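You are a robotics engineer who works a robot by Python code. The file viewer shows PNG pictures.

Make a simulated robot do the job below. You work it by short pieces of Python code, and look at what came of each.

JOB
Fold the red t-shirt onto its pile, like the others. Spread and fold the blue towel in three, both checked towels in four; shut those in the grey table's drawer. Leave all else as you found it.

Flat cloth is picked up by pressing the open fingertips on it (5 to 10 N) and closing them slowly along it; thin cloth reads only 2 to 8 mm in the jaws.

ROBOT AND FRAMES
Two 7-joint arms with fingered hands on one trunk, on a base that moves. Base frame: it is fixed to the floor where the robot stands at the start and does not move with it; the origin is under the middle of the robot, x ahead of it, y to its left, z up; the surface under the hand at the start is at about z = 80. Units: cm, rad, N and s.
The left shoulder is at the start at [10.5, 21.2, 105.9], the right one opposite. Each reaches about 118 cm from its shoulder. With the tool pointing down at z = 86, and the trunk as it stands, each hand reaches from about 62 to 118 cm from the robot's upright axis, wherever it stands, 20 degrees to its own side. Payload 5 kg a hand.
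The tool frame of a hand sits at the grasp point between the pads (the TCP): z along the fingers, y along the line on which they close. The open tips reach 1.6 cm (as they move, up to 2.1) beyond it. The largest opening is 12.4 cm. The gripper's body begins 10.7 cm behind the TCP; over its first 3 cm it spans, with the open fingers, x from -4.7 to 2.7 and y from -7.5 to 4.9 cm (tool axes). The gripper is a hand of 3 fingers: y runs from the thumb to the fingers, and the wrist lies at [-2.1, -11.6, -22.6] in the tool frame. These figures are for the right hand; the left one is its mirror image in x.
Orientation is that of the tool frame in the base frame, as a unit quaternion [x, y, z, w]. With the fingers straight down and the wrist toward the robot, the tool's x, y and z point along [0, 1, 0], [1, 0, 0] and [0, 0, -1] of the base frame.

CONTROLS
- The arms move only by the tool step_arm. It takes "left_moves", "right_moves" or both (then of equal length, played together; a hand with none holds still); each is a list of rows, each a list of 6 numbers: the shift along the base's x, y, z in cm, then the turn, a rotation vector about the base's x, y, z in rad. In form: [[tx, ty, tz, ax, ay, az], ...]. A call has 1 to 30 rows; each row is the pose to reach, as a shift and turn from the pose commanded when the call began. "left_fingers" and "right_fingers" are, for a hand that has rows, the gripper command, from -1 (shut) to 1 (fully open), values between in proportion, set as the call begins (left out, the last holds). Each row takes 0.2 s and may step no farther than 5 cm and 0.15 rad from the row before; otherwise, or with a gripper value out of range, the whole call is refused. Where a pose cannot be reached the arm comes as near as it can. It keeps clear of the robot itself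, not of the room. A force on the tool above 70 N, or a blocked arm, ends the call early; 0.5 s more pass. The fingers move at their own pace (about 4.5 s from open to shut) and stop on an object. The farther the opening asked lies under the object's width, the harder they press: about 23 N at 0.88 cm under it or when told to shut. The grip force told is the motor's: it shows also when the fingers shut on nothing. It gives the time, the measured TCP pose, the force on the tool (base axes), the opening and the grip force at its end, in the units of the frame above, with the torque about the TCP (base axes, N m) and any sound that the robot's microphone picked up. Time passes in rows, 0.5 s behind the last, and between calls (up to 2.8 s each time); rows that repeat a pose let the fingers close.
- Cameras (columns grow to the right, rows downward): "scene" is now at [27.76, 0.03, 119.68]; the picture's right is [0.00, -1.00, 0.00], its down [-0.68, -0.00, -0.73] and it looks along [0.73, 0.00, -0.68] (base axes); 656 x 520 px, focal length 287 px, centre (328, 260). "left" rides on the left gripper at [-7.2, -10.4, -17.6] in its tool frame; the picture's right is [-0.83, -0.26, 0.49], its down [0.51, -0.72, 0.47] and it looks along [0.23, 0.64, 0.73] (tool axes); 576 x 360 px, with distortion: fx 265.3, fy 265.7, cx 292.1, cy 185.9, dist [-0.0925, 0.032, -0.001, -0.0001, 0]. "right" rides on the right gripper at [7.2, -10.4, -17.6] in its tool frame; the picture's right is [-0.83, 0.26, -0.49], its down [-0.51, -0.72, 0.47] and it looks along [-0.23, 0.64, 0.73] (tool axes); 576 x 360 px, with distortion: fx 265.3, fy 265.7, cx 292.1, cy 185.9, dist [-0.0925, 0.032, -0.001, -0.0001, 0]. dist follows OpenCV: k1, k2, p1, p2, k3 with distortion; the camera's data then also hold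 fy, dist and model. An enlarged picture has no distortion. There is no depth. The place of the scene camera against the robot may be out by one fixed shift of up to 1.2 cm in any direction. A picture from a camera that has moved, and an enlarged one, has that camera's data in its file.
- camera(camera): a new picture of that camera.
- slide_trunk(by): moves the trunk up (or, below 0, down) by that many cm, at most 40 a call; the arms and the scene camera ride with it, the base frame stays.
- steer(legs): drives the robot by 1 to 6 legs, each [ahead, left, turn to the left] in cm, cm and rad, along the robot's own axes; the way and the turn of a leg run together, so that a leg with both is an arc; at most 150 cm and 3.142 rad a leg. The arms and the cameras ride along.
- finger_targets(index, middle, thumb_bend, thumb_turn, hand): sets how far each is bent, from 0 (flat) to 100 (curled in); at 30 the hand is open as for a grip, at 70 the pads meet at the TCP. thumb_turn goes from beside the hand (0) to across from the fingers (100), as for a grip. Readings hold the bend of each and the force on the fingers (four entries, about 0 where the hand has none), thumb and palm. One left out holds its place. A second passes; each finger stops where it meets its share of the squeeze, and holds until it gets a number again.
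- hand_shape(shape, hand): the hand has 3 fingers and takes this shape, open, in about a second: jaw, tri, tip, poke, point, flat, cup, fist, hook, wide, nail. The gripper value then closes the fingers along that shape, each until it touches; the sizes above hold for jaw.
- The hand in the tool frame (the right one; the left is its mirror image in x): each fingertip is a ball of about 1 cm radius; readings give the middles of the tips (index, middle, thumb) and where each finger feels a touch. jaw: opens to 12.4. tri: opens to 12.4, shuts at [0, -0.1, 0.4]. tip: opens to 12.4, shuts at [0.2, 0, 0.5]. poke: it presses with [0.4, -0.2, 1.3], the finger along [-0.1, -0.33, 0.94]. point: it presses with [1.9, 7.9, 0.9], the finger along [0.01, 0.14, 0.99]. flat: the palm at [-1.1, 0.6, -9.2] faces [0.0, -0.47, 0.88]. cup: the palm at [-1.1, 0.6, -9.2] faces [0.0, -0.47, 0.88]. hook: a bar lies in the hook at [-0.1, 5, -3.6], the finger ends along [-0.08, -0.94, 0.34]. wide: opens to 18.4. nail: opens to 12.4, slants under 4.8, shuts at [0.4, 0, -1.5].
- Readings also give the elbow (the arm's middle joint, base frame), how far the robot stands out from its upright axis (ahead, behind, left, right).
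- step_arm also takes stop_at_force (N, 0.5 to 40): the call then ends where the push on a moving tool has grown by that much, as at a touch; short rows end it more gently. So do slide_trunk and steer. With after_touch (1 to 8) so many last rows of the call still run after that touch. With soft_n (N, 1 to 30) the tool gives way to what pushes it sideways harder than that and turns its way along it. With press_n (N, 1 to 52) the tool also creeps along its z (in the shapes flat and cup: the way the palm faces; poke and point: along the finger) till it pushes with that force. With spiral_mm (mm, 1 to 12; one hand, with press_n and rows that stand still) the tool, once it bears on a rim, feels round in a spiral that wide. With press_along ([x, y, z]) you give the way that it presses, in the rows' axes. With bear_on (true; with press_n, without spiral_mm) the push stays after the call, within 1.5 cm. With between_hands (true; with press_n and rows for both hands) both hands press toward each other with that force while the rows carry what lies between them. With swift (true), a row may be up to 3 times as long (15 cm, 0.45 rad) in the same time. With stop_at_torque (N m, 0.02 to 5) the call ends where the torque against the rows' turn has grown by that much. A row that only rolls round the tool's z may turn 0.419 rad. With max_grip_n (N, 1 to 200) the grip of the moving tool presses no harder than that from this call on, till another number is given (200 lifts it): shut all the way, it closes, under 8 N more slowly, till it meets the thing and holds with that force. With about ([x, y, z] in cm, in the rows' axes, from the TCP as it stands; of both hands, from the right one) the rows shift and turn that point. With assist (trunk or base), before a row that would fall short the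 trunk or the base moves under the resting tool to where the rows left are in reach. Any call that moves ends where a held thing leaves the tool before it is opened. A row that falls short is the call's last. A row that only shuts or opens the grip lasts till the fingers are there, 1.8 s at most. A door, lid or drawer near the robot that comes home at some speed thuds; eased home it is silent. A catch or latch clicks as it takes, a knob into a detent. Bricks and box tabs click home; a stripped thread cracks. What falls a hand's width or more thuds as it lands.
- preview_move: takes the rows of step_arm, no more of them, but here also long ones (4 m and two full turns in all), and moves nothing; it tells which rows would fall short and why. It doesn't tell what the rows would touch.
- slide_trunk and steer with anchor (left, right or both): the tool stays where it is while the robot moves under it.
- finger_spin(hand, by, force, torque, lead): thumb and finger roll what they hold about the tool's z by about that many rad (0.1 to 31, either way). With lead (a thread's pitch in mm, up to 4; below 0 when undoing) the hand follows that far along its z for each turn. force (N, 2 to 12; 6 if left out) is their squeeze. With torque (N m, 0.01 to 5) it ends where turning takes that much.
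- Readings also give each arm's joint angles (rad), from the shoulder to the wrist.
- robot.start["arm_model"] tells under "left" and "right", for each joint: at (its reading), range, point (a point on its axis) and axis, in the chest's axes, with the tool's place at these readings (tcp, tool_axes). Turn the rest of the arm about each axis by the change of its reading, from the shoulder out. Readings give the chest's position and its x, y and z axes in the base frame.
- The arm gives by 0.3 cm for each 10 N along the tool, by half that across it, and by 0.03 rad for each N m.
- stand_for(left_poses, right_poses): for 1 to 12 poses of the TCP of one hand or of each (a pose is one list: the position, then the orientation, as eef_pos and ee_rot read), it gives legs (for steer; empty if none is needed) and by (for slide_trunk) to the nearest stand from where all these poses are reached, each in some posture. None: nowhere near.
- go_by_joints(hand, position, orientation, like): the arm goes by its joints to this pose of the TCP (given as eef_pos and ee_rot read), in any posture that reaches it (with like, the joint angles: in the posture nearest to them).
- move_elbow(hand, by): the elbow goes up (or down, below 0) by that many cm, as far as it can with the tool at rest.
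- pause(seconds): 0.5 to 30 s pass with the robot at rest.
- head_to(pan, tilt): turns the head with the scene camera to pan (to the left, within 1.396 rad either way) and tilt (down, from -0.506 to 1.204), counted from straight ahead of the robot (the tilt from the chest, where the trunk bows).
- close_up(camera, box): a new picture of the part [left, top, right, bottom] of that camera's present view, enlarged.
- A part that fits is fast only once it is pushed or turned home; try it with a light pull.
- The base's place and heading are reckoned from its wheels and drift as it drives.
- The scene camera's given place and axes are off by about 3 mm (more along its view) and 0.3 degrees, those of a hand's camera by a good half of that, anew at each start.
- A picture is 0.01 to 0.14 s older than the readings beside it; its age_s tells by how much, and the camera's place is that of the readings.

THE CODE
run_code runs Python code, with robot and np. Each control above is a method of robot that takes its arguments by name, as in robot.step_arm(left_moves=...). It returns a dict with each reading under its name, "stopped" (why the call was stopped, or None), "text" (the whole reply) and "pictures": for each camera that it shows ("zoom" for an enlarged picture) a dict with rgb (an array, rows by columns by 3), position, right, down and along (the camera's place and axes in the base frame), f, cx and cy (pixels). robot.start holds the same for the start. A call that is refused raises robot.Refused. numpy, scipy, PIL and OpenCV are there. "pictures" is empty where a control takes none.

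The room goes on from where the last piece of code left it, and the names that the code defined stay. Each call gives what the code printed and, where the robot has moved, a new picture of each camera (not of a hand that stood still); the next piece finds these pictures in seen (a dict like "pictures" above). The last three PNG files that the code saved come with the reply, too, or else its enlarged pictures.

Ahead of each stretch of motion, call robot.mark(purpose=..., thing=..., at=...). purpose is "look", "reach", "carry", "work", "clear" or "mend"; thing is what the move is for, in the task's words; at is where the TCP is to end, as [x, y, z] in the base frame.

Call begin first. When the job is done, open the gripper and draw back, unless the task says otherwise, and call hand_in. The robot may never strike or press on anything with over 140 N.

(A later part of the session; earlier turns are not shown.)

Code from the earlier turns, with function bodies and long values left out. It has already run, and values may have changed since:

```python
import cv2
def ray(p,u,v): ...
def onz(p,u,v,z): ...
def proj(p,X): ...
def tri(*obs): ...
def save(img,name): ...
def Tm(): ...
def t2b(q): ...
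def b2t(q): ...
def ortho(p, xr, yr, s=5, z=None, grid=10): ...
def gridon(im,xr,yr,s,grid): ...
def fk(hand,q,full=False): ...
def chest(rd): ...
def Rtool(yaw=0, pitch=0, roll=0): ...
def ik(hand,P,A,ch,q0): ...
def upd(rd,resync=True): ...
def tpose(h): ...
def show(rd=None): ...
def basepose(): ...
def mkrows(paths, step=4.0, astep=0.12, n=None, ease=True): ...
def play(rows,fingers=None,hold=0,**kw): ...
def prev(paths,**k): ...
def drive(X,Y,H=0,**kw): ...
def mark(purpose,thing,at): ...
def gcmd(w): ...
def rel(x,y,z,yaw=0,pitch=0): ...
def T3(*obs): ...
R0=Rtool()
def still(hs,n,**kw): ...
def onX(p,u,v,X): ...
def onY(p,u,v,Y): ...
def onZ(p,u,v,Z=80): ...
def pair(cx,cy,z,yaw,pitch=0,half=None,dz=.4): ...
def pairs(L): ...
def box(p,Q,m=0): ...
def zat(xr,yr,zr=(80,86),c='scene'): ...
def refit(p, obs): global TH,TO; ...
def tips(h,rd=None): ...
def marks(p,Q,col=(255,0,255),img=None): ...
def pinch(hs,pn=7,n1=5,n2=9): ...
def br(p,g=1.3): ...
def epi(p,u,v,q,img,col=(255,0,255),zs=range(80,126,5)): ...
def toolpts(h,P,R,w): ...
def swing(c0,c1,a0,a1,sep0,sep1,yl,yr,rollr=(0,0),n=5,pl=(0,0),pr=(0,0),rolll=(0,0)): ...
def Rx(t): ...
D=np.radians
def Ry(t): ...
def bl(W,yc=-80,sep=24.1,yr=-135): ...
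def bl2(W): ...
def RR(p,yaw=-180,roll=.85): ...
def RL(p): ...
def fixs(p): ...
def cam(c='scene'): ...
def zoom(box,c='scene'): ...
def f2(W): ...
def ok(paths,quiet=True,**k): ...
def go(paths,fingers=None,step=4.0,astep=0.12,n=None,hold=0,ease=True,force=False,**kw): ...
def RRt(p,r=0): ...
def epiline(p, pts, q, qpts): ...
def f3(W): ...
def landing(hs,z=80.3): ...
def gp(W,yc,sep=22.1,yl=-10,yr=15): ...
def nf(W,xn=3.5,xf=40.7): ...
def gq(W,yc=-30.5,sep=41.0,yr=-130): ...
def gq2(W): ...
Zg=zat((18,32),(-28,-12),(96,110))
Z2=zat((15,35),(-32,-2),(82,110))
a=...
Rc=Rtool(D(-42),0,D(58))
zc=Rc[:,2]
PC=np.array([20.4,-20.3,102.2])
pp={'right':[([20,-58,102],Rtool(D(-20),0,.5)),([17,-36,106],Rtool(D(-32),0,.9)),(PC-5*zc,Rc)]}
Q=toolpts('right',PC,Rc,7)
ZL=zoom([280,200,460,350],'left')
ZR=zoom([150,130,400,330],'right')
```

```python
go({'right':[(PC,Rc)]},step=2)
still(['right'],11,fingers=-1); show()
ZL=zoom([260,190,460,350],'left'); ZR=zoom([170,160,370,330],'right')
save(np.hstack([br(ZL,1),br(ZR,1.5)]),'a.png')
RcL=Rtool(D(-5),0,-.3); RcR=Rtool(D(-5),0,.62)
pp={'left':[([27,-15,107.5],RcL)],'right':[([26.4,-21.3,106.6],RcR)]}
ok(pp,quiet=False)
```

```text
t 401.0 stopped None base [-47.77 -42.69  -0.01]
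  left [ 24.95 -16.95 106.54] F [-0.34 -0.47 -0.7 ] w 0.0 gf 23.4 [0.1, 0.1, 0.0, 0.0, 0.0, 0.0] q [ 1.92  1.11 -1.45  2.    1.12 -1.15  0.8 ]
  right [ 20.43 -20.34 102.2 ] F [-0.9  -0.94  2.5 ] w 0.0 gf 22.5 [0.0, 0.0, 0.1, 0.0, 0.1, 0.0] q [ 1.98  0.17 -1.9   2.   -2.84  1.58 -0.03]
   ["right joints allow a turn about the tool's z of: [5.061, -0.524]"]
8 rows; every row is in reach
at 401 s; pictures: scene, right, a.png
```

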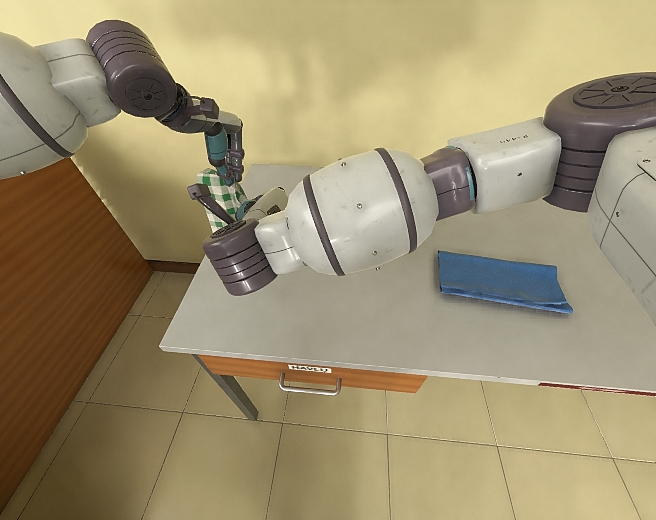

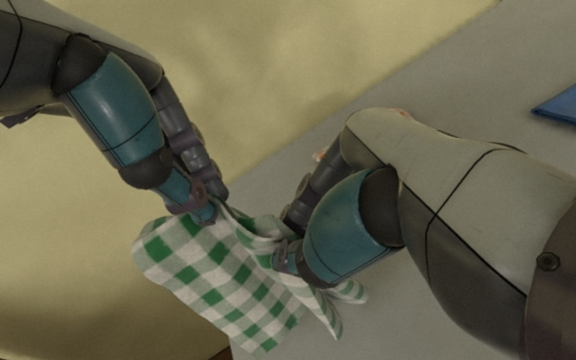

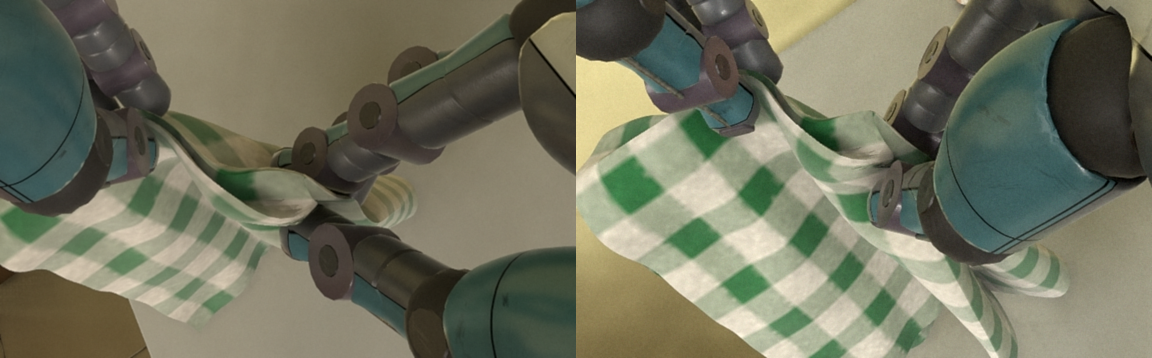

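```python
RcL=Rtool(D(0),0,-.08); RcR=Rtool(D(0),0,.7)
pp={'left':[([27,-15,107.5],RcL)],'right':[([26.6,-21.7,106.9],RcR)]}
go(pp,step=2,astep=.1); show()
ZL=zoom([210,190,460,360],'left'); ZR=zoom([110,160,370,360],'right')
save(np.hstack([br(ZL,1),br(ZR,1.5)]),'a.png'); save(br(zat((15,35),(-32,-2),(82,110)),1.1),'b.png')
```

```text
t 403.3 stopped None base [-47.77 -42.69  -0.01]
  left [ 26.99 -15.   107.46] F [-0.04 -0.67  0.  ] w 0.0 gf 23.0 [0.1, 0.0, 0.1, 0.0, 0.1, 0.1] q [ 1.93  1.11 -1.44  1.95  1.12 -1.18  0.94]
  right [ 26.61 -21.65 106.87] F [ 0.43 -0.25  0.7 ] w 0.0 gf 22.9 [0.0, 0.0, 0.1, 0.0, 0.0, 0.0] q [ 2.31  0.32 -2.05  1.81 -2.36  0.6  -0.84]
   ["left joints allow a turn about the tool's z of: [3.665, -2.269]", "right joints allow a turn about the tool's z of: [6.283, -3.142]"]
at 404 s; pictures: scene, right, left, a.png, b.png
```

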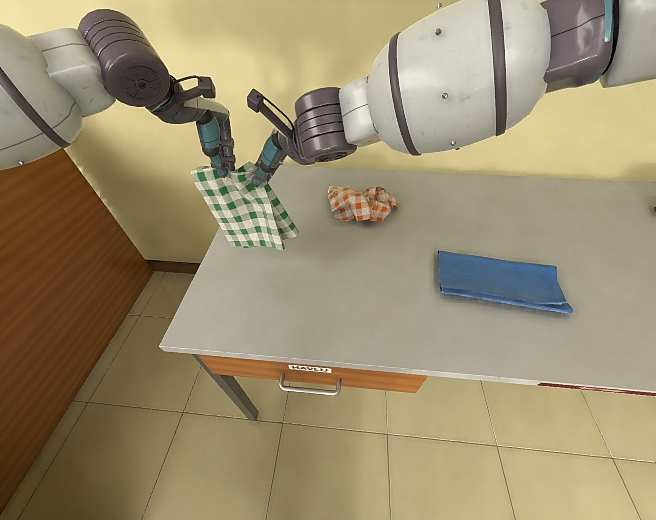

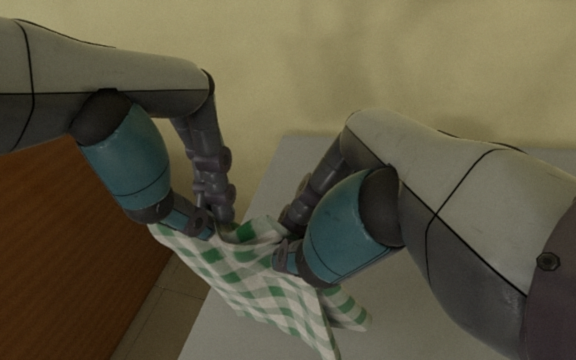

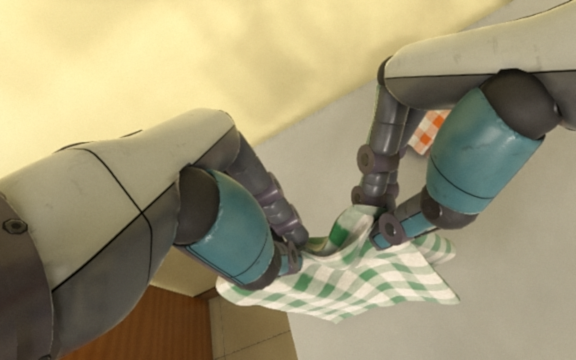

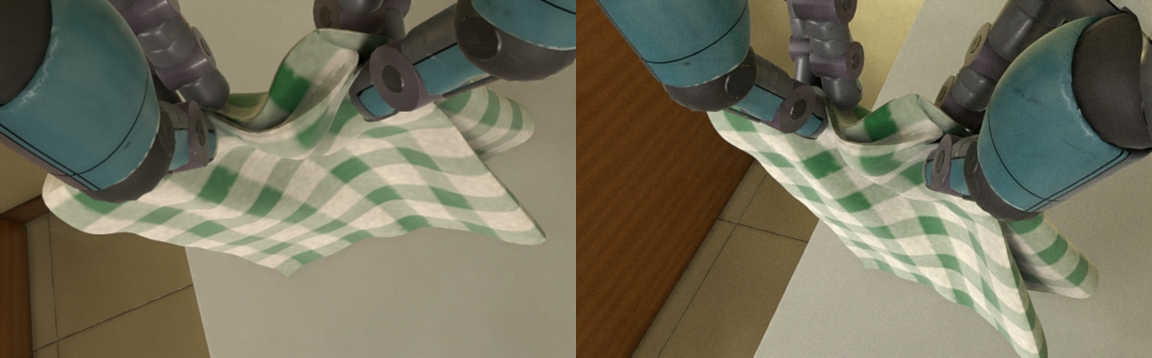

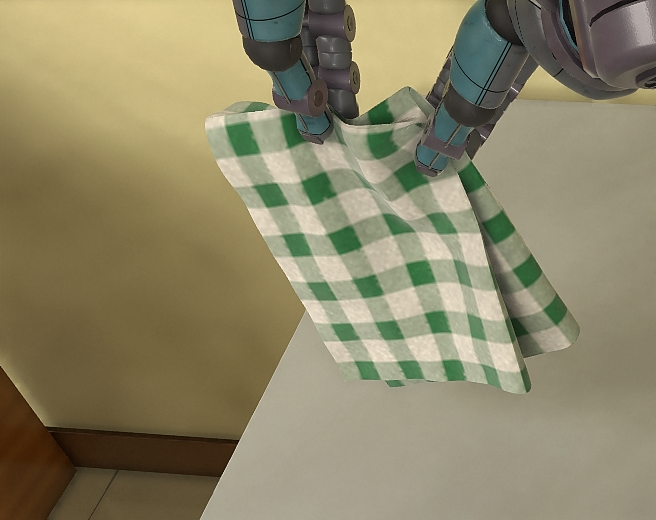

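```python
def g3(W,yl=-12.3):
    # W: x,z of left hand, angle of the cloth from straight down, pitch
    return {'left':[([x,yl,z],Ry(-p)@Rtool(0,0,-.08)) for x,z,a,p in W],
            'right':[([x+2.7*np.sin(a),yl-6.5,z+.45-2.7*np.cos(a)],Ry(-p)@Rtool(0,0,.7)) for x,z,a,p in W]}
W0=[(30,105.5,0,0)]
W=[(30,103,0,0),(26,100,.15,.05),(20,95,.35,.15),(13,89.5,.7,.28),(5.5,84.2,1.3,.4)]
ok(g3(W0+W),quiet=False,step=2)
mark('carry','green checked towel',[5.5,-12.3,84.2])
go(g3(W0),step=2); show()
Z2=zat((20,38),(-28,-2),(80,110)); ZL=zoom([210,190,460,360],'left'); ZR=zoom([110,160,370,360],'right')
save(np.hstack([br(ZL,1),br(ZR,1.5)]),'a.png'); save(br(Z2,1.1),'b.png')
```

```text
21 rows; right hand would fall short: row 12, 13, 14, 15, 16, 17, 18, 19, 20, 21 (row 12: joint 5 at its end (1 is at the shoulder); short by 1.5 cm and 0.017 rad; another posture of the arm reaches the last pose; with assist the robot looks for a place from which the rows are in reach)
t 407.8 stopped None base [-47.77 -42.69  -0.01]
  left [ 30.   -12.29 105.51] F [ 0.24 -0.55 -0.4 ] w 0.0 gf 22.8 [0.0, 0.0, 0.1, 0.0, 0.2, 0.0] q [ 1.89  1.1  -1.44  1.85  1.11 -1.12  0.87]
  right [ 29.98 -18.83 103.23] F [ 0.47 -0.34  1.4 ] w 0.0 gf 22.6 [0.0, 0.1, 0.0, 0.0, 0.0, 0.0] q [ 2.23  0.24 -2.06  1.67 -2.37  0.55 -0.85]
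   ["left joints allow a turn about the tool's z of: [3.491, -2.443]", "right joints allow a turn about the tool's z of: [6.283, -3.142]"]
at 409 s; pictures: scene, right, left, a.png, b.png
```

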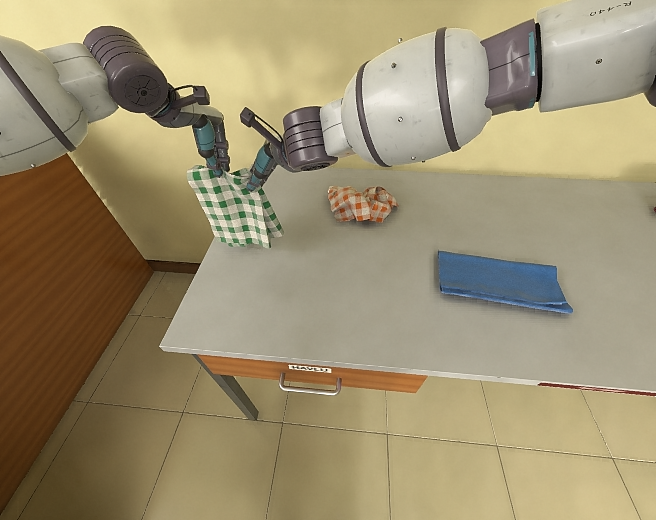

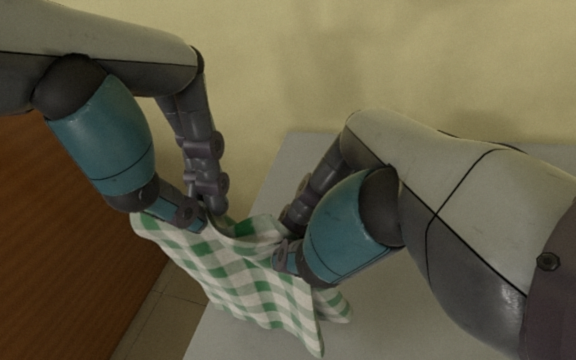

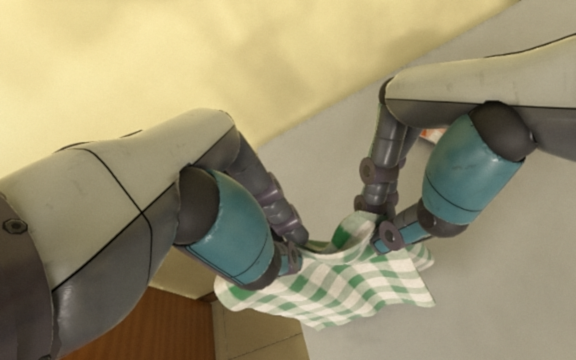

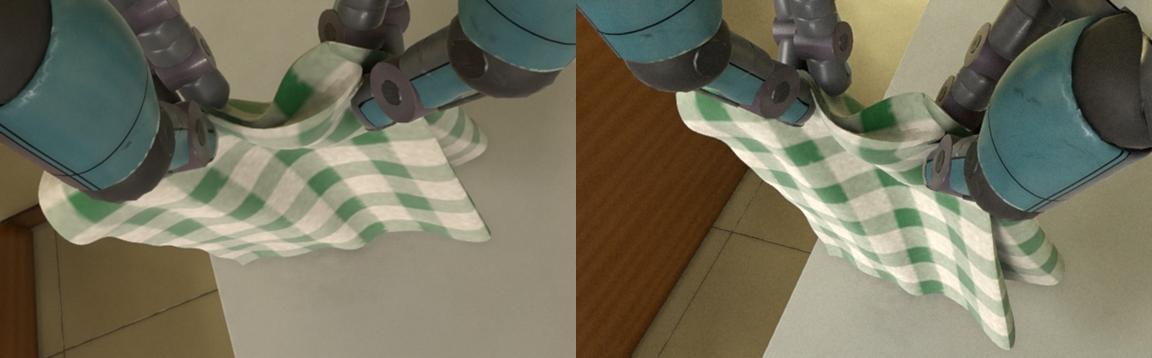

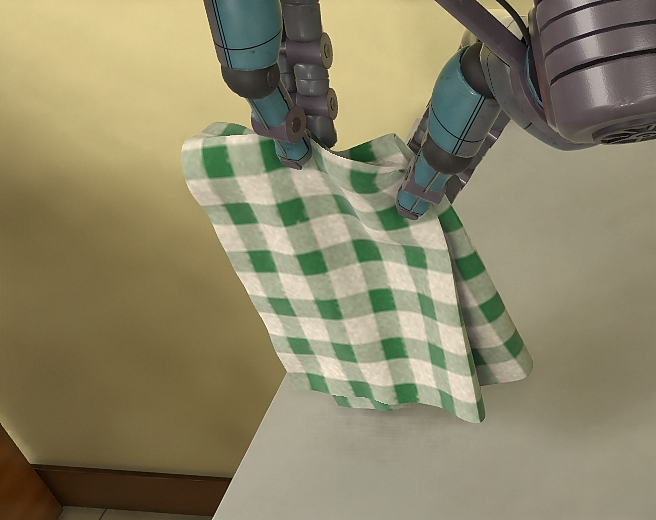

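```python
def g3(W,yl=-12.6):
    return {'left':[([x,yl,z],Ry(-p)@Rtool(0,0,-.08)) for x,z,a,p in W],
            'right':[([x+2.6*np.sin(a),yl-6.5,z+.45-2.6*np.cos(a)],Ry(.05)@Rtool(D(6),0,.7)) for x,z,a,p in W]}
W=[(33,104.5,0,0),(31,102,0,0),(26,99,.15,.05),(20,94.3,.4,.15),(13.5,89,.8,.28),(6.5,83.8,1.35,.4)]
go(g3(W),step=2); show()
Z2=zat((0,36),(-26,-2),(80,86)); ZL=zoom([180,60,576,330],'left'); ZR=zoom([30,60,400,360],'right')
save(np.hstack([br(ZL,1),br(ZR,1.5)]),'a.png'); save(br(Z2,1.1),'b.png')
```

```text
t 415.2 stopped None base [-47.77 -42.69  -0.01]
  left [  6.49 -12.58  83.85] F [ 0.1  -0.72  0.6 ] w 0.0 gf 23.0 [0.0, 0.1, 0.1, 0.0, 0.0, 0.1] q [ 1.29  1.42 -1.65  2.36 -0.33 -0.92  1.83]
  right [  9.04 -19.03  83.73] F [0.72 0.1  0.6 ] w 0.0 gf 23.1 [0.0, 0.1, 0.0, 0.0, 0.0, 0.0] q [ 1.63  0.39 -1.82  1.97 -2.86  0.87 -0.93]
   ["left joints allow a turn about the tool's z of: [0.698, -1.571]", "right joints allow a turn about the tool's z of: [5.76, 0.0]"]
at 416 s; pictures: scene, right, left, a.png, b.png
```

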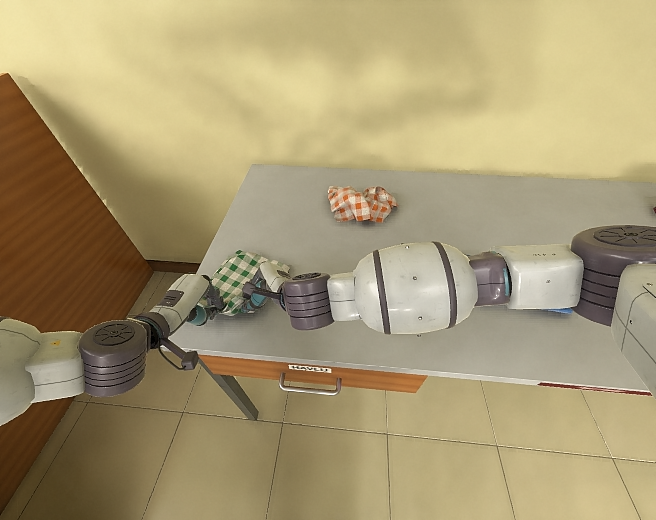

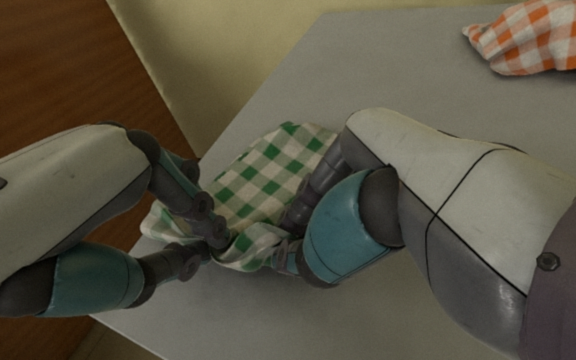

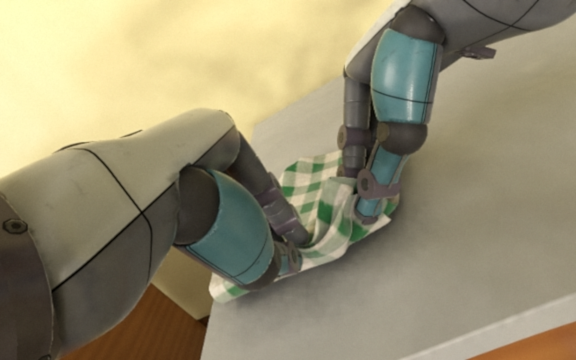

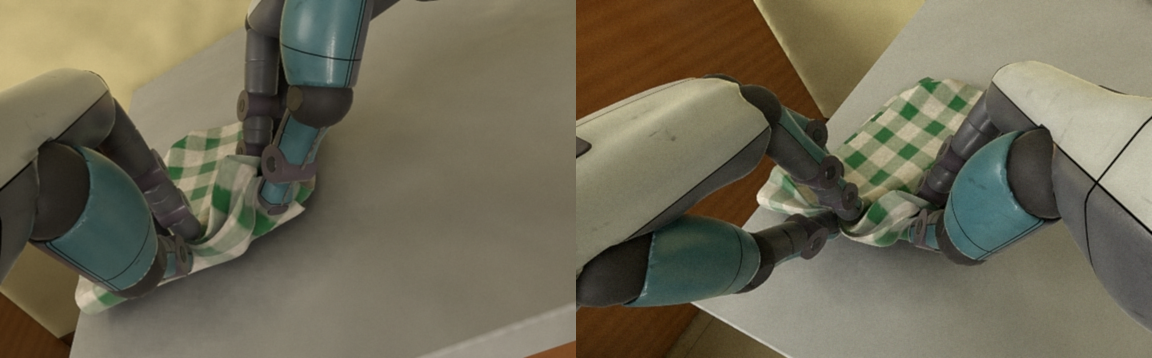

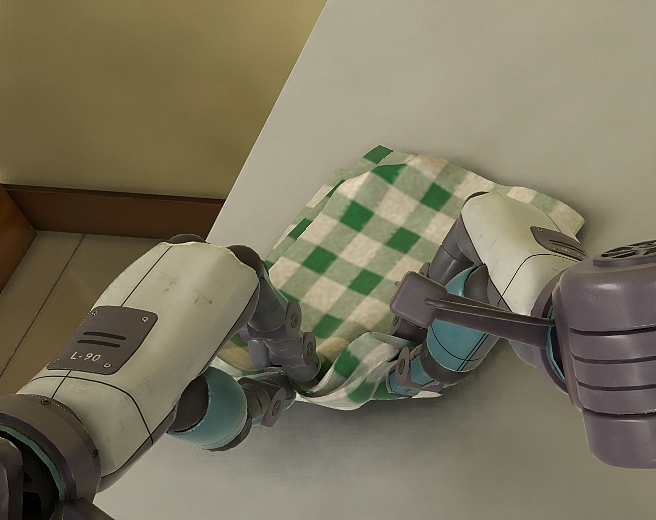

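```python
mark('clear','green checked towel',[8,5,97])
go({'left':[([5.2,-12.4,84.8],Ry(-.4)@Rtool(0,0,-.08))],'right':[([7.4,-19.4,84.8],Ry(.05)@Rtool(D(6),0,.7))]},fingers={'left':gcmd(5),'right':gcmd(5)},n=6,ease=False)
go({'left':[([4.5,-10,90],Ry(-.25)@Rtool(0,0,-.08)),([7,5,97],R0)],'right':[([7,-23,90],Rtool(D(6),0,.6)),([20,-50,97],Rtool(0,0,.2)),([22,-66,97],R0)]}); show()
Z2=zat((0,32),(-28,-2),(80,85)); save(br(Z2,1.1),'b.png'); save(ortho(Z2,(-4,36),(-32,2),s=15,z=80.8,grid=5),'a.png')
```

```text
Traceback (most recent call last):
  File "code126", line 4, in <module>
    go({'left':[([4.5,-10,90],Ry(-.25)@Rtool(0,0,-.08)),([7,5,97],R0)],'right':[([7,-23,90],Rtool(D(6),0,.6)),([20,-50,97],Rtool(0,0,.2)),([22,-66,97],R0)]}); show()
    ~~^^^^^^^^^^^^^^^^^^^^^^^^^^^^^^^^^^^^^^^^^^^^^^^^^^^^^^^^^^^^^^^^^^^^^^^^^^^^^^^^^^^^^^^^^^^^^^^^^^^^^^^^^^^^^^^^^^^^^^^^^^^^^^^^^^^^^^^^^^^^^^^^^^^^^^^
  File "code81", line 12, in go
    if not force and not ok(paths,step=step,astep=astep,n=n,ease=ease): raise RuntimeError('not in reach; nothing moved')
                         ~~^^^^^^^^^^^^^^^^^^^^^^^^^^^^^^^^^^^^^^^^^^^
  File "code81", line 4, in ok
    rows=mkrows(paths,**k); N=len(next(iter(rows.values())))
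  File "code8", line 32, in mkrows
    d=np.max([np.maximum(np.linalg.norm(np.diff(k[:,:3],axis=0),axis=1)/step,np.linalg.norm(np.diff(k[:,3:],axis=0),axis=1)/astep) for k in K.values()],axis=0)
ValueError: setting an array element with a sequence. The requested array has an inhomogeneous shape after 1 dimensions. The detected shape was (2,) + inhomogeneous part.
at 417 s; pictures: scene, right, left
```

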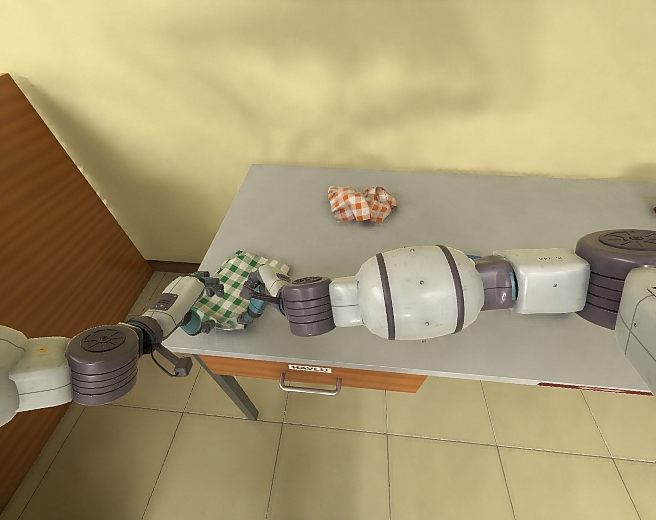

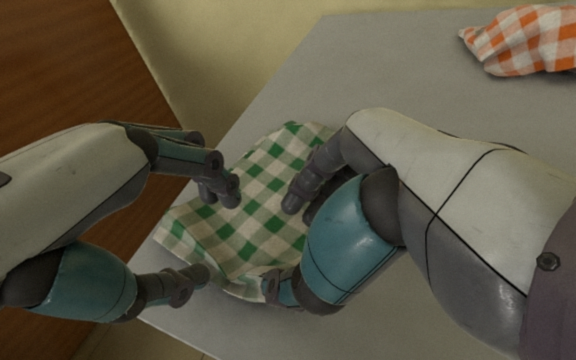

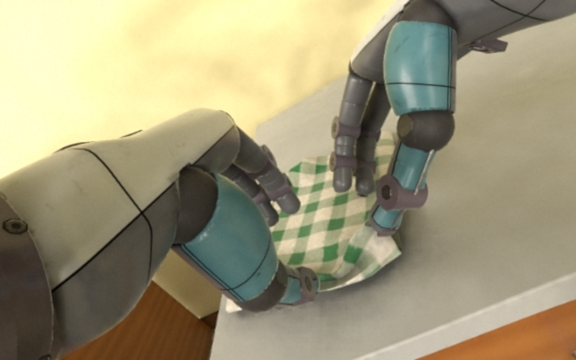

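```python
print(tpose('left'),tpose('right'))
mark('clear','green checked towel',[7,5,97])
rd=go({'left':[([4.5,-10,90],Ry(-.25)@Rtool(0,0,-.08)),([6,-2,95],R0),([7,5,97],R0)],'right':[([7,-23,90],Rtool(D(6),0,.6)),([20,-50,97],Rtool(0,0,.2)),([22,-66,97],R0)]})
show()
p=cam('scene')
save(br(p,1.0),'a.png')
z=zat((-3,35),(-28,2),(80,85))
save(br(z,1.2),'b.png')
z2=zat((38,66),(-62,-28),(80,87))
save(br(z2,1.2),'c.png')
```

```text
[  5.16 -12.46  84.77] [  7.4  -19.37  84.76]
t 420.8 stopped None base [-47.77 -42.69  -0.01]
  left [ 6.99  4.99 97.  ] F [ 0.34 -0.29  0.1 ] w 5.04 gf 0.1 [0.0, 0.0, 0.1, 0.0, 0.0, 0.1] q [ 1.52  1.71 -1.34  2.23  1.04 -0.83  0.76]
  right [ 22.02 -66.    97.  ] F [-0.2 -0.3  0.2] w 5.14 gf 0.1 [0.0, 0.1, 0.0, 0.0, 0.1, 0.1] q [ 2.2   1.01 -2.    2.08 -2.25  1.04 -1.83]
   ["left joints allow a turn about the tool's z of: [3.665, -2.094]", "right joints allow a turn about the tool's z of: [5.236, -0.698]"]
at 421 s; pictures: scene, right, left, a.png, b.png, c.png
```

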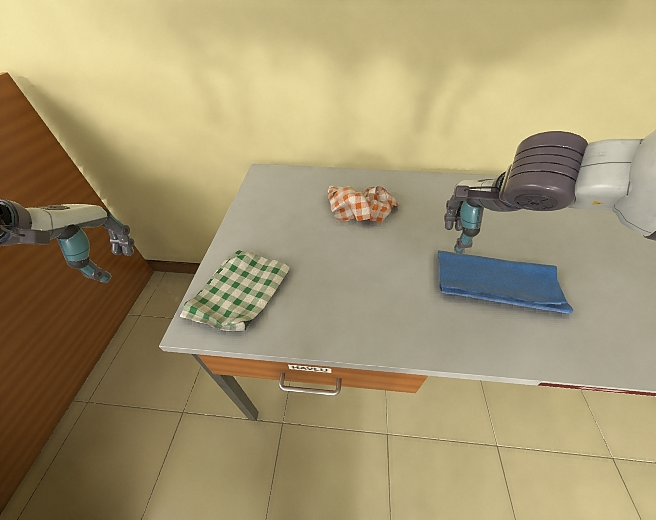

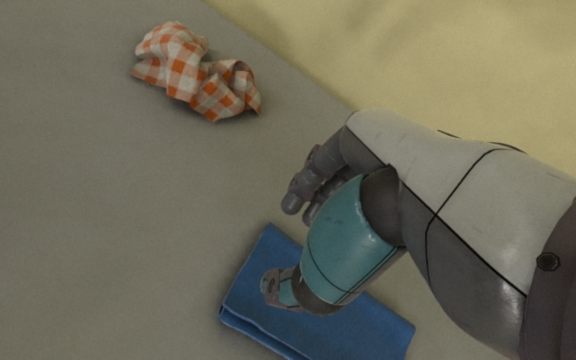

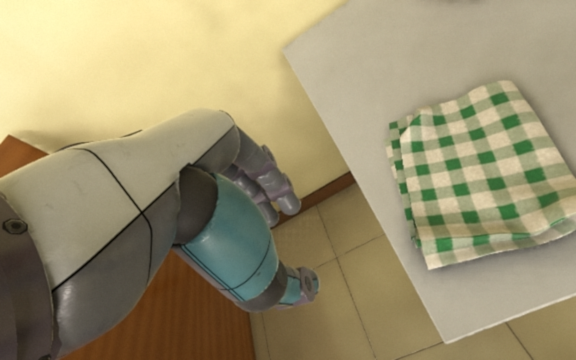

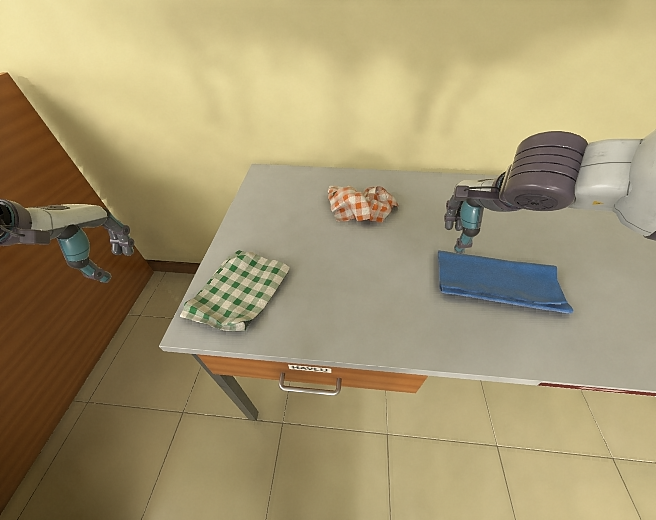

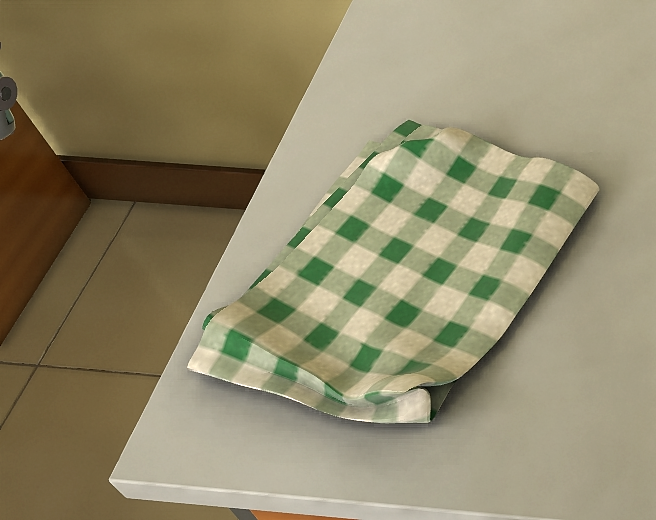

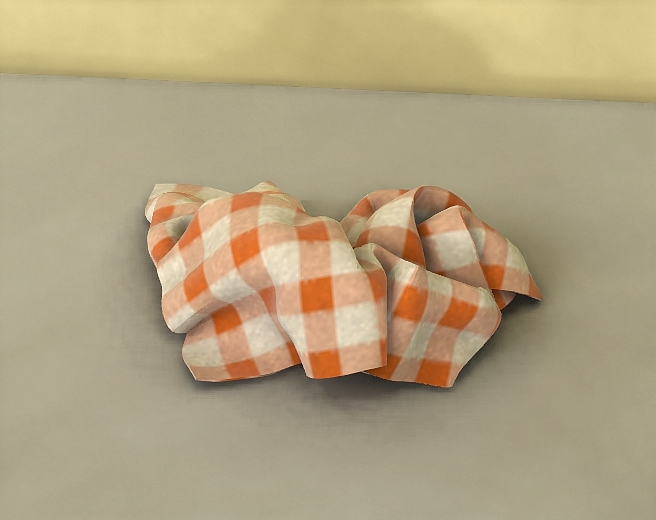

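```python
zl=zoom([370,60,576,290],'left')
save(br(zl,1.2),'a.png')
z=zat((-3,14),(-24,0),(80,86))
save(br(z,1.2),'b.png')
zr=zoom([110,10,290,130],'right')
save(br(zr,1.6),'c.png')
o=ortho(z if False else zat((-3,35),(-28,2),(80,85)),(-5,35),(-30,5),16,81,5)
import inspect
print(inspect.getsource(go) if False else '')
```

```text
at 421 s; pictures: a.png, b.png, c.png
```

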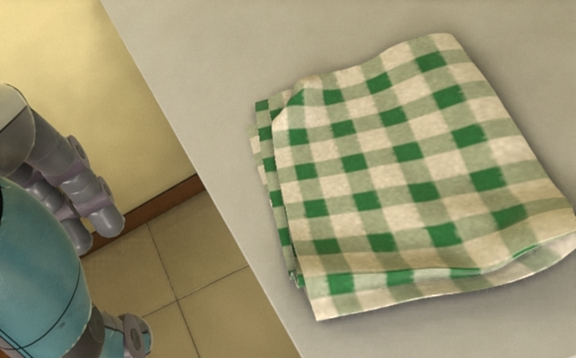

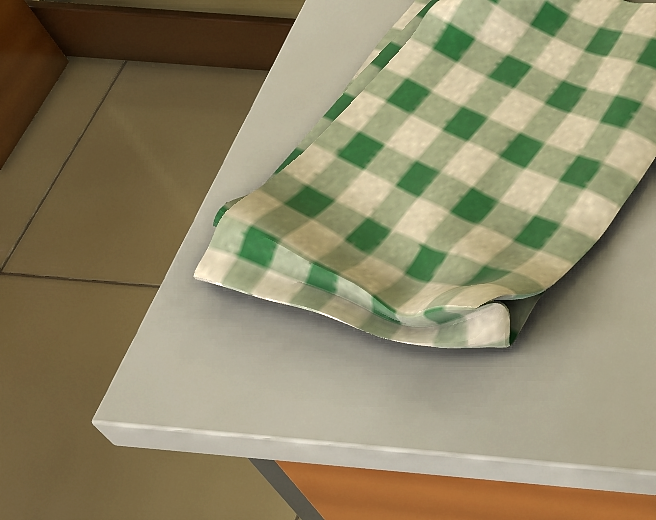

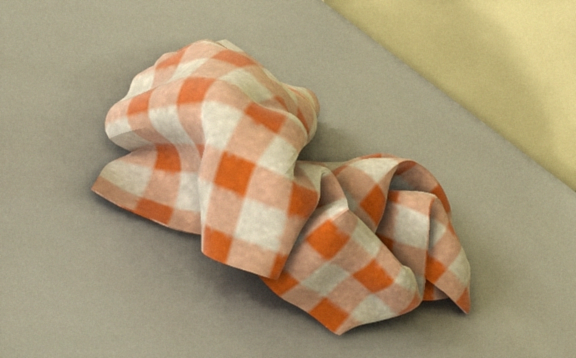

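```python
pts={'C0':((195,380),(92,188)),'flapL':((308,377),(203,252)),'C1':((387,365),(277,278)),'nr':((452,386),(340,334)),'rt':((541,299),(468,314)),'peak':((375,245),(325,168)),'ovh':((178,333),(112,141)),'chk':((316,294),(232,172)),'chk2':((246,245),(197,91)),'chk3':((226,318),(168,157))}
for k,(a,b) in pts.items():
    print(k,T3((z2,*a),(zr,*b)))
zz=zat((41,52),(-54,-34),(80,86))
from PIL import Image
im=Image.fromarray(br(zz,1.2) if isinstance(br(zz,1.2),np.ndarray) else np.array(br(zz,1.2)))
save(np.array(im.resize((im.width*3//2,im.height*3//2),Image.LANCZOS)),'a.png')
zr2=zoom([125,35,235,115],'right')
im=Image.fromarray(np.array(br(zr2,1.7)))
save(np.array(im.resize((im.width*3//2,im.height*3//2),Image.LANCZOS)),'b.png')
```

```text
C0 (array([ 43.29, -37.99,  80.4 ]), array([0.45, 0.45]))
flapL (array([ 43.29, -44.46,  80.96]), array([0.32, 0.32]))
C1 (array([ 43.11, -48.77,  82.44]), array([0.41, 0.41]))
nr (array([ 44.68, -52.81,  79.76]), array([0.36, 0.36]))
rt (array([ 53.49, -58.66,  79.51]), array([0.28, 0.28]))
peak (array([ 48.36, -47.76,  86.68]), array([0.38, 0.38]))
ovh (array([ 46.73, -36.77,  80.97]), array([0.45, 0.45]))
chk (array([ 44.53, -44.54,  85.96]), array([0.36, 0.36]))
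chk2 (array([ 47.74, -40.51,  86.62]), array([0.34, 0.34]))
chk3 (array([ 47.58, -39.53,  81.56]), array([0.41, 0.41]))
at 421 s; pictures: a.png, b.png
```

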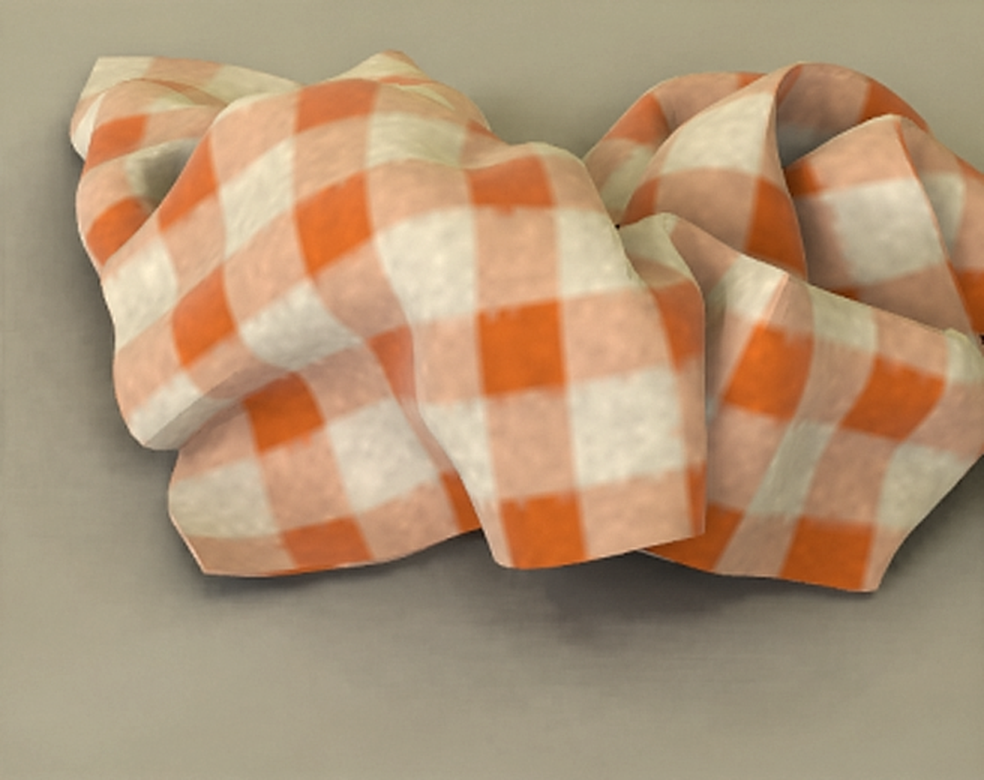

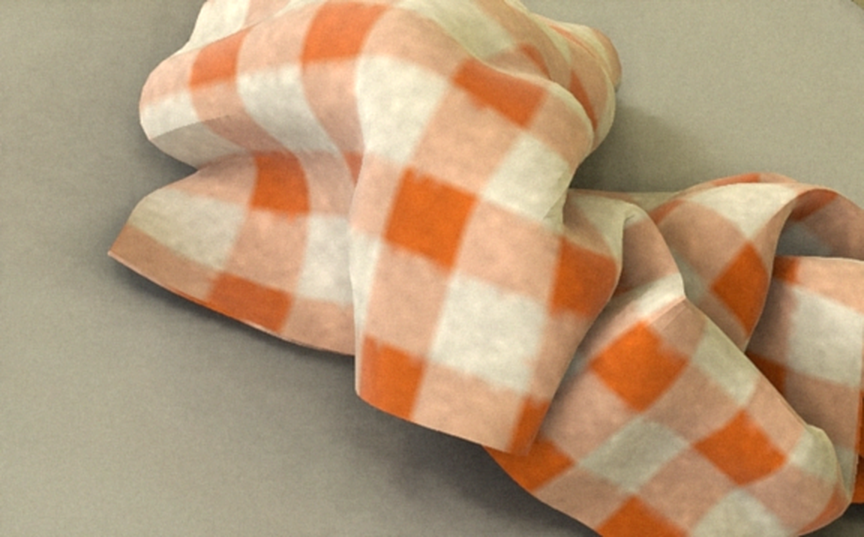

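```python
def big(z,g=1.2,k=1.5):
    im=Image.fromarray(np.array(br(z,g)))
    return np.array(im.resize((int(im.width*k),int(im.height*k)),Image.LANCZOS))
za=zat((46,58),(-62,-48),(80,85)); save(big(za),'a.png')
zb=zoom([185,50,275,125],'right'); save(big(zb,1.8),'b.png')
zc=zat((48,64),(-44,-30),(80,86)); save(big(zc),'c.png')
```

```text
at 421 s; pictures: a.png, b.png, c.png
```

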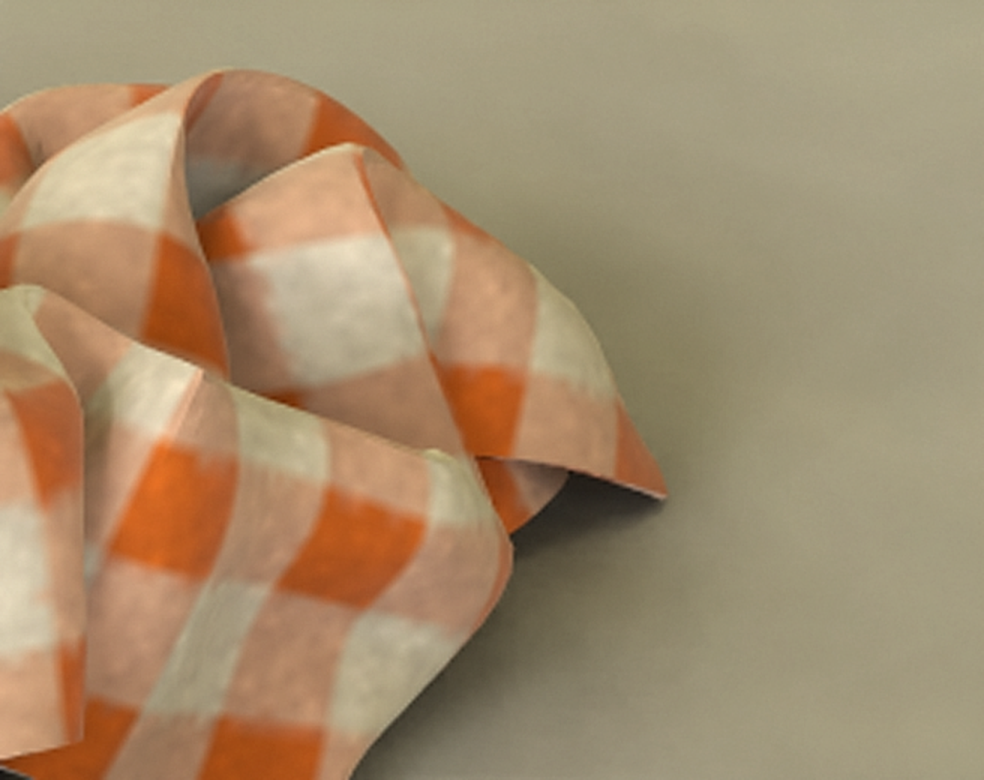

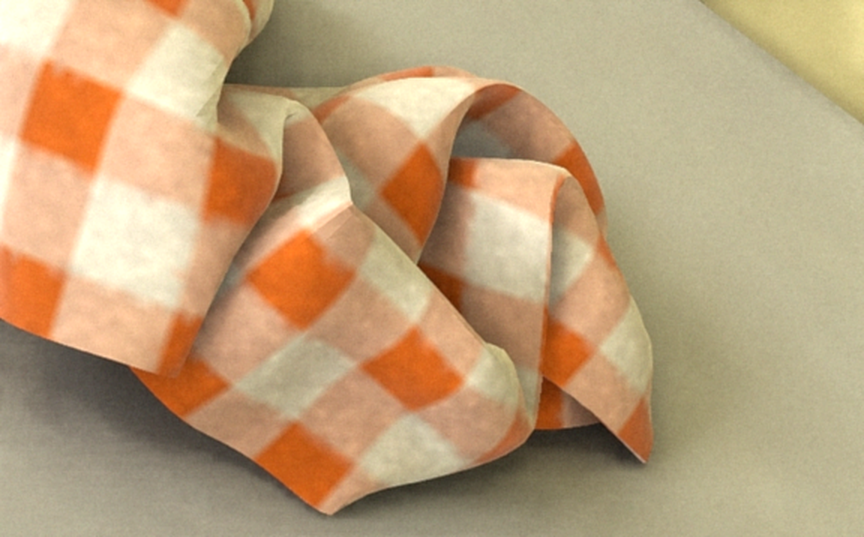

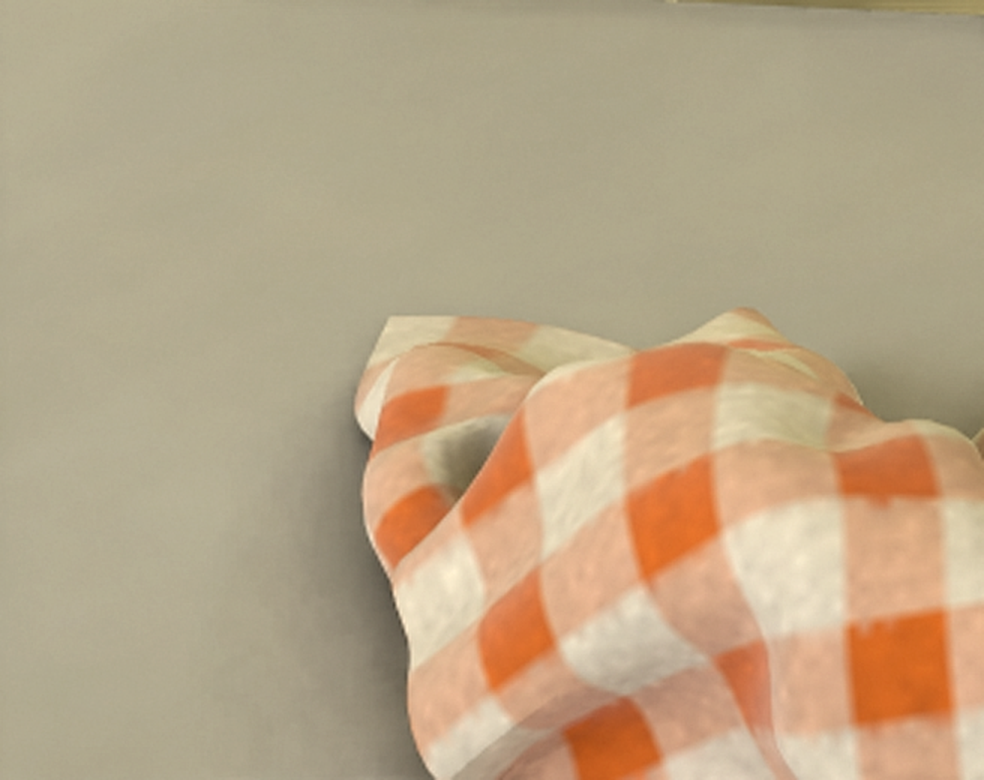

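```python
for z_ in (80.3,81,82,83,84): print(z_,onZ(zc,390/1.5,318/1.5,z_))
print(rd['text'][:2500])
print([k for k in rd.keys()])
```

```text
80.3 [ 61.87 -34.23  80.3 ]
81 [ 60.84 -34.31  81.  ]
82 [ 59.37 -34.43  82.  ]
83 [ 57.9  -34.55  83.  ]
84 [ 56.43 -34.68  84.  ]
time_s: 420.8
left_eef_pos: [106.64, 39.98, 97.0]
left_ee_rot: [0.835, 0.551, 0.0, 0.0]
left_ft_force: [0.2, -0.4, 0.1]
left_torque: [0.06, 0.05, 0.01]
left_grip_width: 5.04
left_finger_force: 0.1
left_shape: jaw
left_bend: [54.0, 54.0, 54.0, 100.0]
left_finger forces: [0.0, 0.0, 0.1, 0.0, 0.0, 0.1]
left_fingertips: [[-0.8, 3.47, 0.46], [1.57, 3.46, 0.52], [-0.02, -3.67, 0.41]]
left_joint angles: [1.52, 1.71, -1.337, 2.227, 1.038, -0.826, 0.763]
left_elbow: [69.01, 79.5, 129.6]
right_eef_pos: [92.09, -31.11, 97.0]
right_ee_rot: [0.836, 0.548, -0.001, 0.001]
right_ft_force: [-0.3, -0.2, 0.2]
right_torque: [0.03, -0.01, 0.01]
right_grip_width: 5.14
right_finger_force: 0.1
right_shape: jaw
right_bend: [54.0, 54.0, 53.0, 100.0]
right_finger forces: [0.0, 0.1, 0.0, 0.0, 0.1, 0.1]
right_fingertips: [[0.77, 3.48, 0.47], [-1.49, 3.56, 0.49], [-0.01, -3.63, 0.31]]
right_joint angles: [2.197, 1.007, -2.004, 2.08, -2.25, 1.038, -1.833]
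right_elbow: [44.29, -50.62, 131.81]
left joints allow a turn about the tool's z of: [3.665, -2.094]
right joints allow a turn about the tool's z of: [5.236, -0.698]
trunk travel left (down, up): [-46.7, 9.7]
robot x, y, heading: [37.4, 18.12, -0.421]
stands out: [78.0, 26.0, 77.0, 69.0]
chest position: [41.51, 16.22, 128.23]
chest axes: [[0.8339, -0.3724, -0.4074], [0.4078, 0.9131, 0.0], [0.372, -0.1661, 0.9132]]
head pan, tilt: [0.099, 0.848]
['stopped', 'text', 'time_s', 'left_eef_pos', 'left_ee_rot', 'left_ft_force', 'left_torque', 'left_grip_width', 'left_finger_force', 'left_shape', 'left_bend', 'left_finger forces', 'left_fingertips', 'left_joint angles', 'left_elbow', 'right_eef_pos', 'right_ee_rot', 'right_ft_force', 'right_torque', 'right_grip_width', 'right_finger_force', 'right_shape', 'right_bend', 'right_finger forces', 'right_fingertips', 'right_joint angles', 'right_elbow', "left joints allow a turn about the tool's z of", "right joints allow a turn about the tool's z of", 'trunk travel left (down, up)', 'robot x, y, heading', 'stands out', 'chest position', 'chest axes', 'head pan, tilt', 'pictures']
at 421 s; pictures: none, as the robot has not moved
```

```python
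Rr=Rtool(D(-20),-0.06,0)
fm=np.array([45.0,-40.2,0])
P=fm-Rr@np.array([-0.35,3.25,0.5]); P[2]=82.8
print(P)
pre=P+np.array([-5,1,2.2])
path={'right':[([30,-50,92],Rtool(D(-10),0,0)),(pre,Rr)]}
print(ok({'right':path['right']+[(P,Rr),(P+np.array([-16,-2,-.5]),Rr),(P+np.array([-32,-4,-.5]),Rr)]}))
mark('reach','orange checked towel',P)
rd=go(path,fingers={'right':gcmd(4.5)})
show()
p=cam('right'); save(big(p,1.6),'a.png')
z=zat((35,62),(-58,-30),(80,88)); save(br(z,1.2),'b.png')
print(tips('right'))
```

```text
[ 42.1  -38.77  82.8 ]
True
t 423.3 stopped None base [-47.77 -42.69  -0.01]
  left [ 7.    4.96 97.03] F [ 0.07 -0.41  0.4 ] w 5.04 gf 0.0 [0.0, 0.1, 0.1, 0.0, 0.0, 0.1] q [ 1.52  1.71 -1.34  2.23  1.03 -0.83  0.77]
  right [ 37.12 -37.69  85.01] F [ 0.17 -0.14  0.5 ] w 4.37 gf 0.1 [0.0, 0.1, 0.0, 0.1, 0.0, 0.0] q [ 1.92  0.23 -1.89  1.35 -2.19  1.24 -1.46]
   ["right joints allow a turn about the tool's z of: [1.396, -1.047]"]
[[ 40.31 -38.02  84.29]
 [ 39.67 -40.22  84.33]
 [ 33.88 -36.5   84.82]]
at 423 s; pictures: scene, right, a.png, b.png
```

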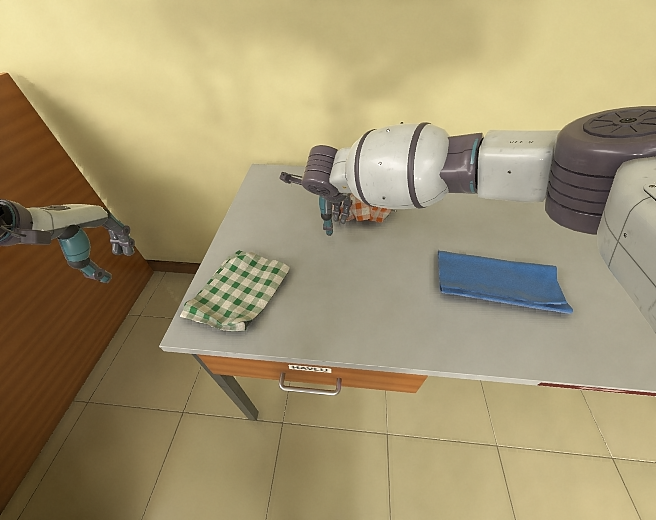

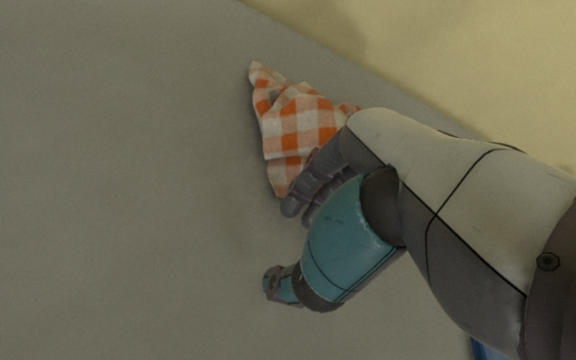

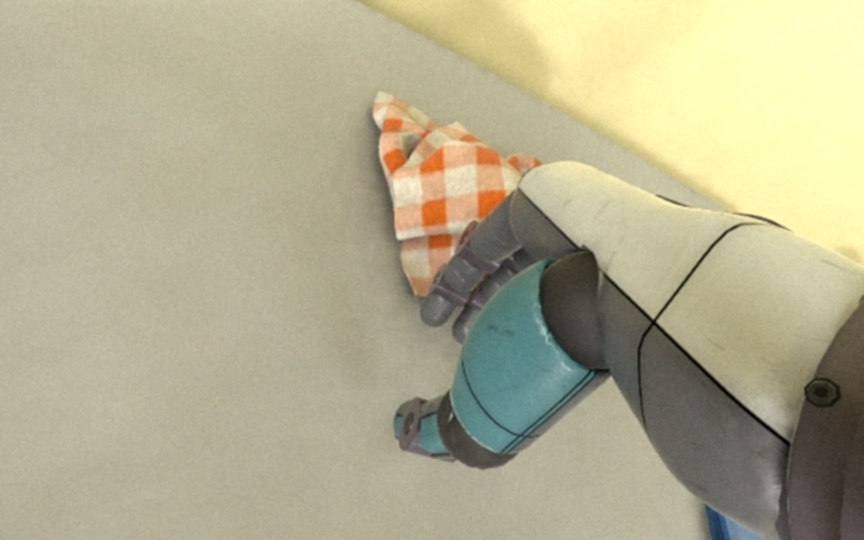

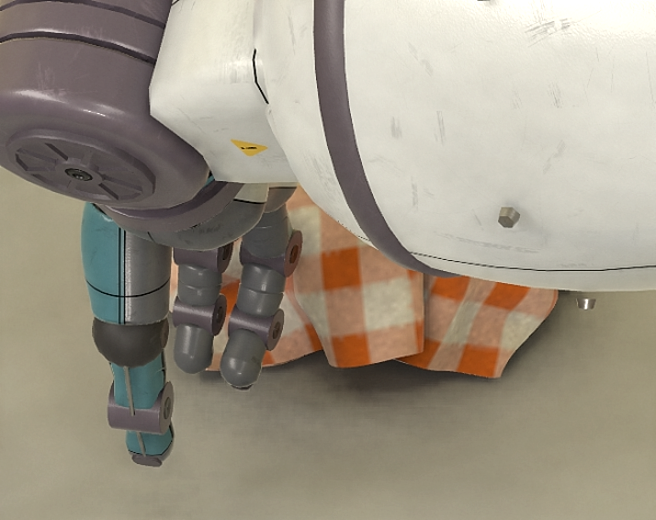

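```python
zq=zoom([215,50,375,210],'right'); save(big(zq,1.8),'a.png')
print(zq['rgb'].shape,zq['f'])
```

```text
(358, 576, 3) 579.3
at 423 s; pictures: a.png
```

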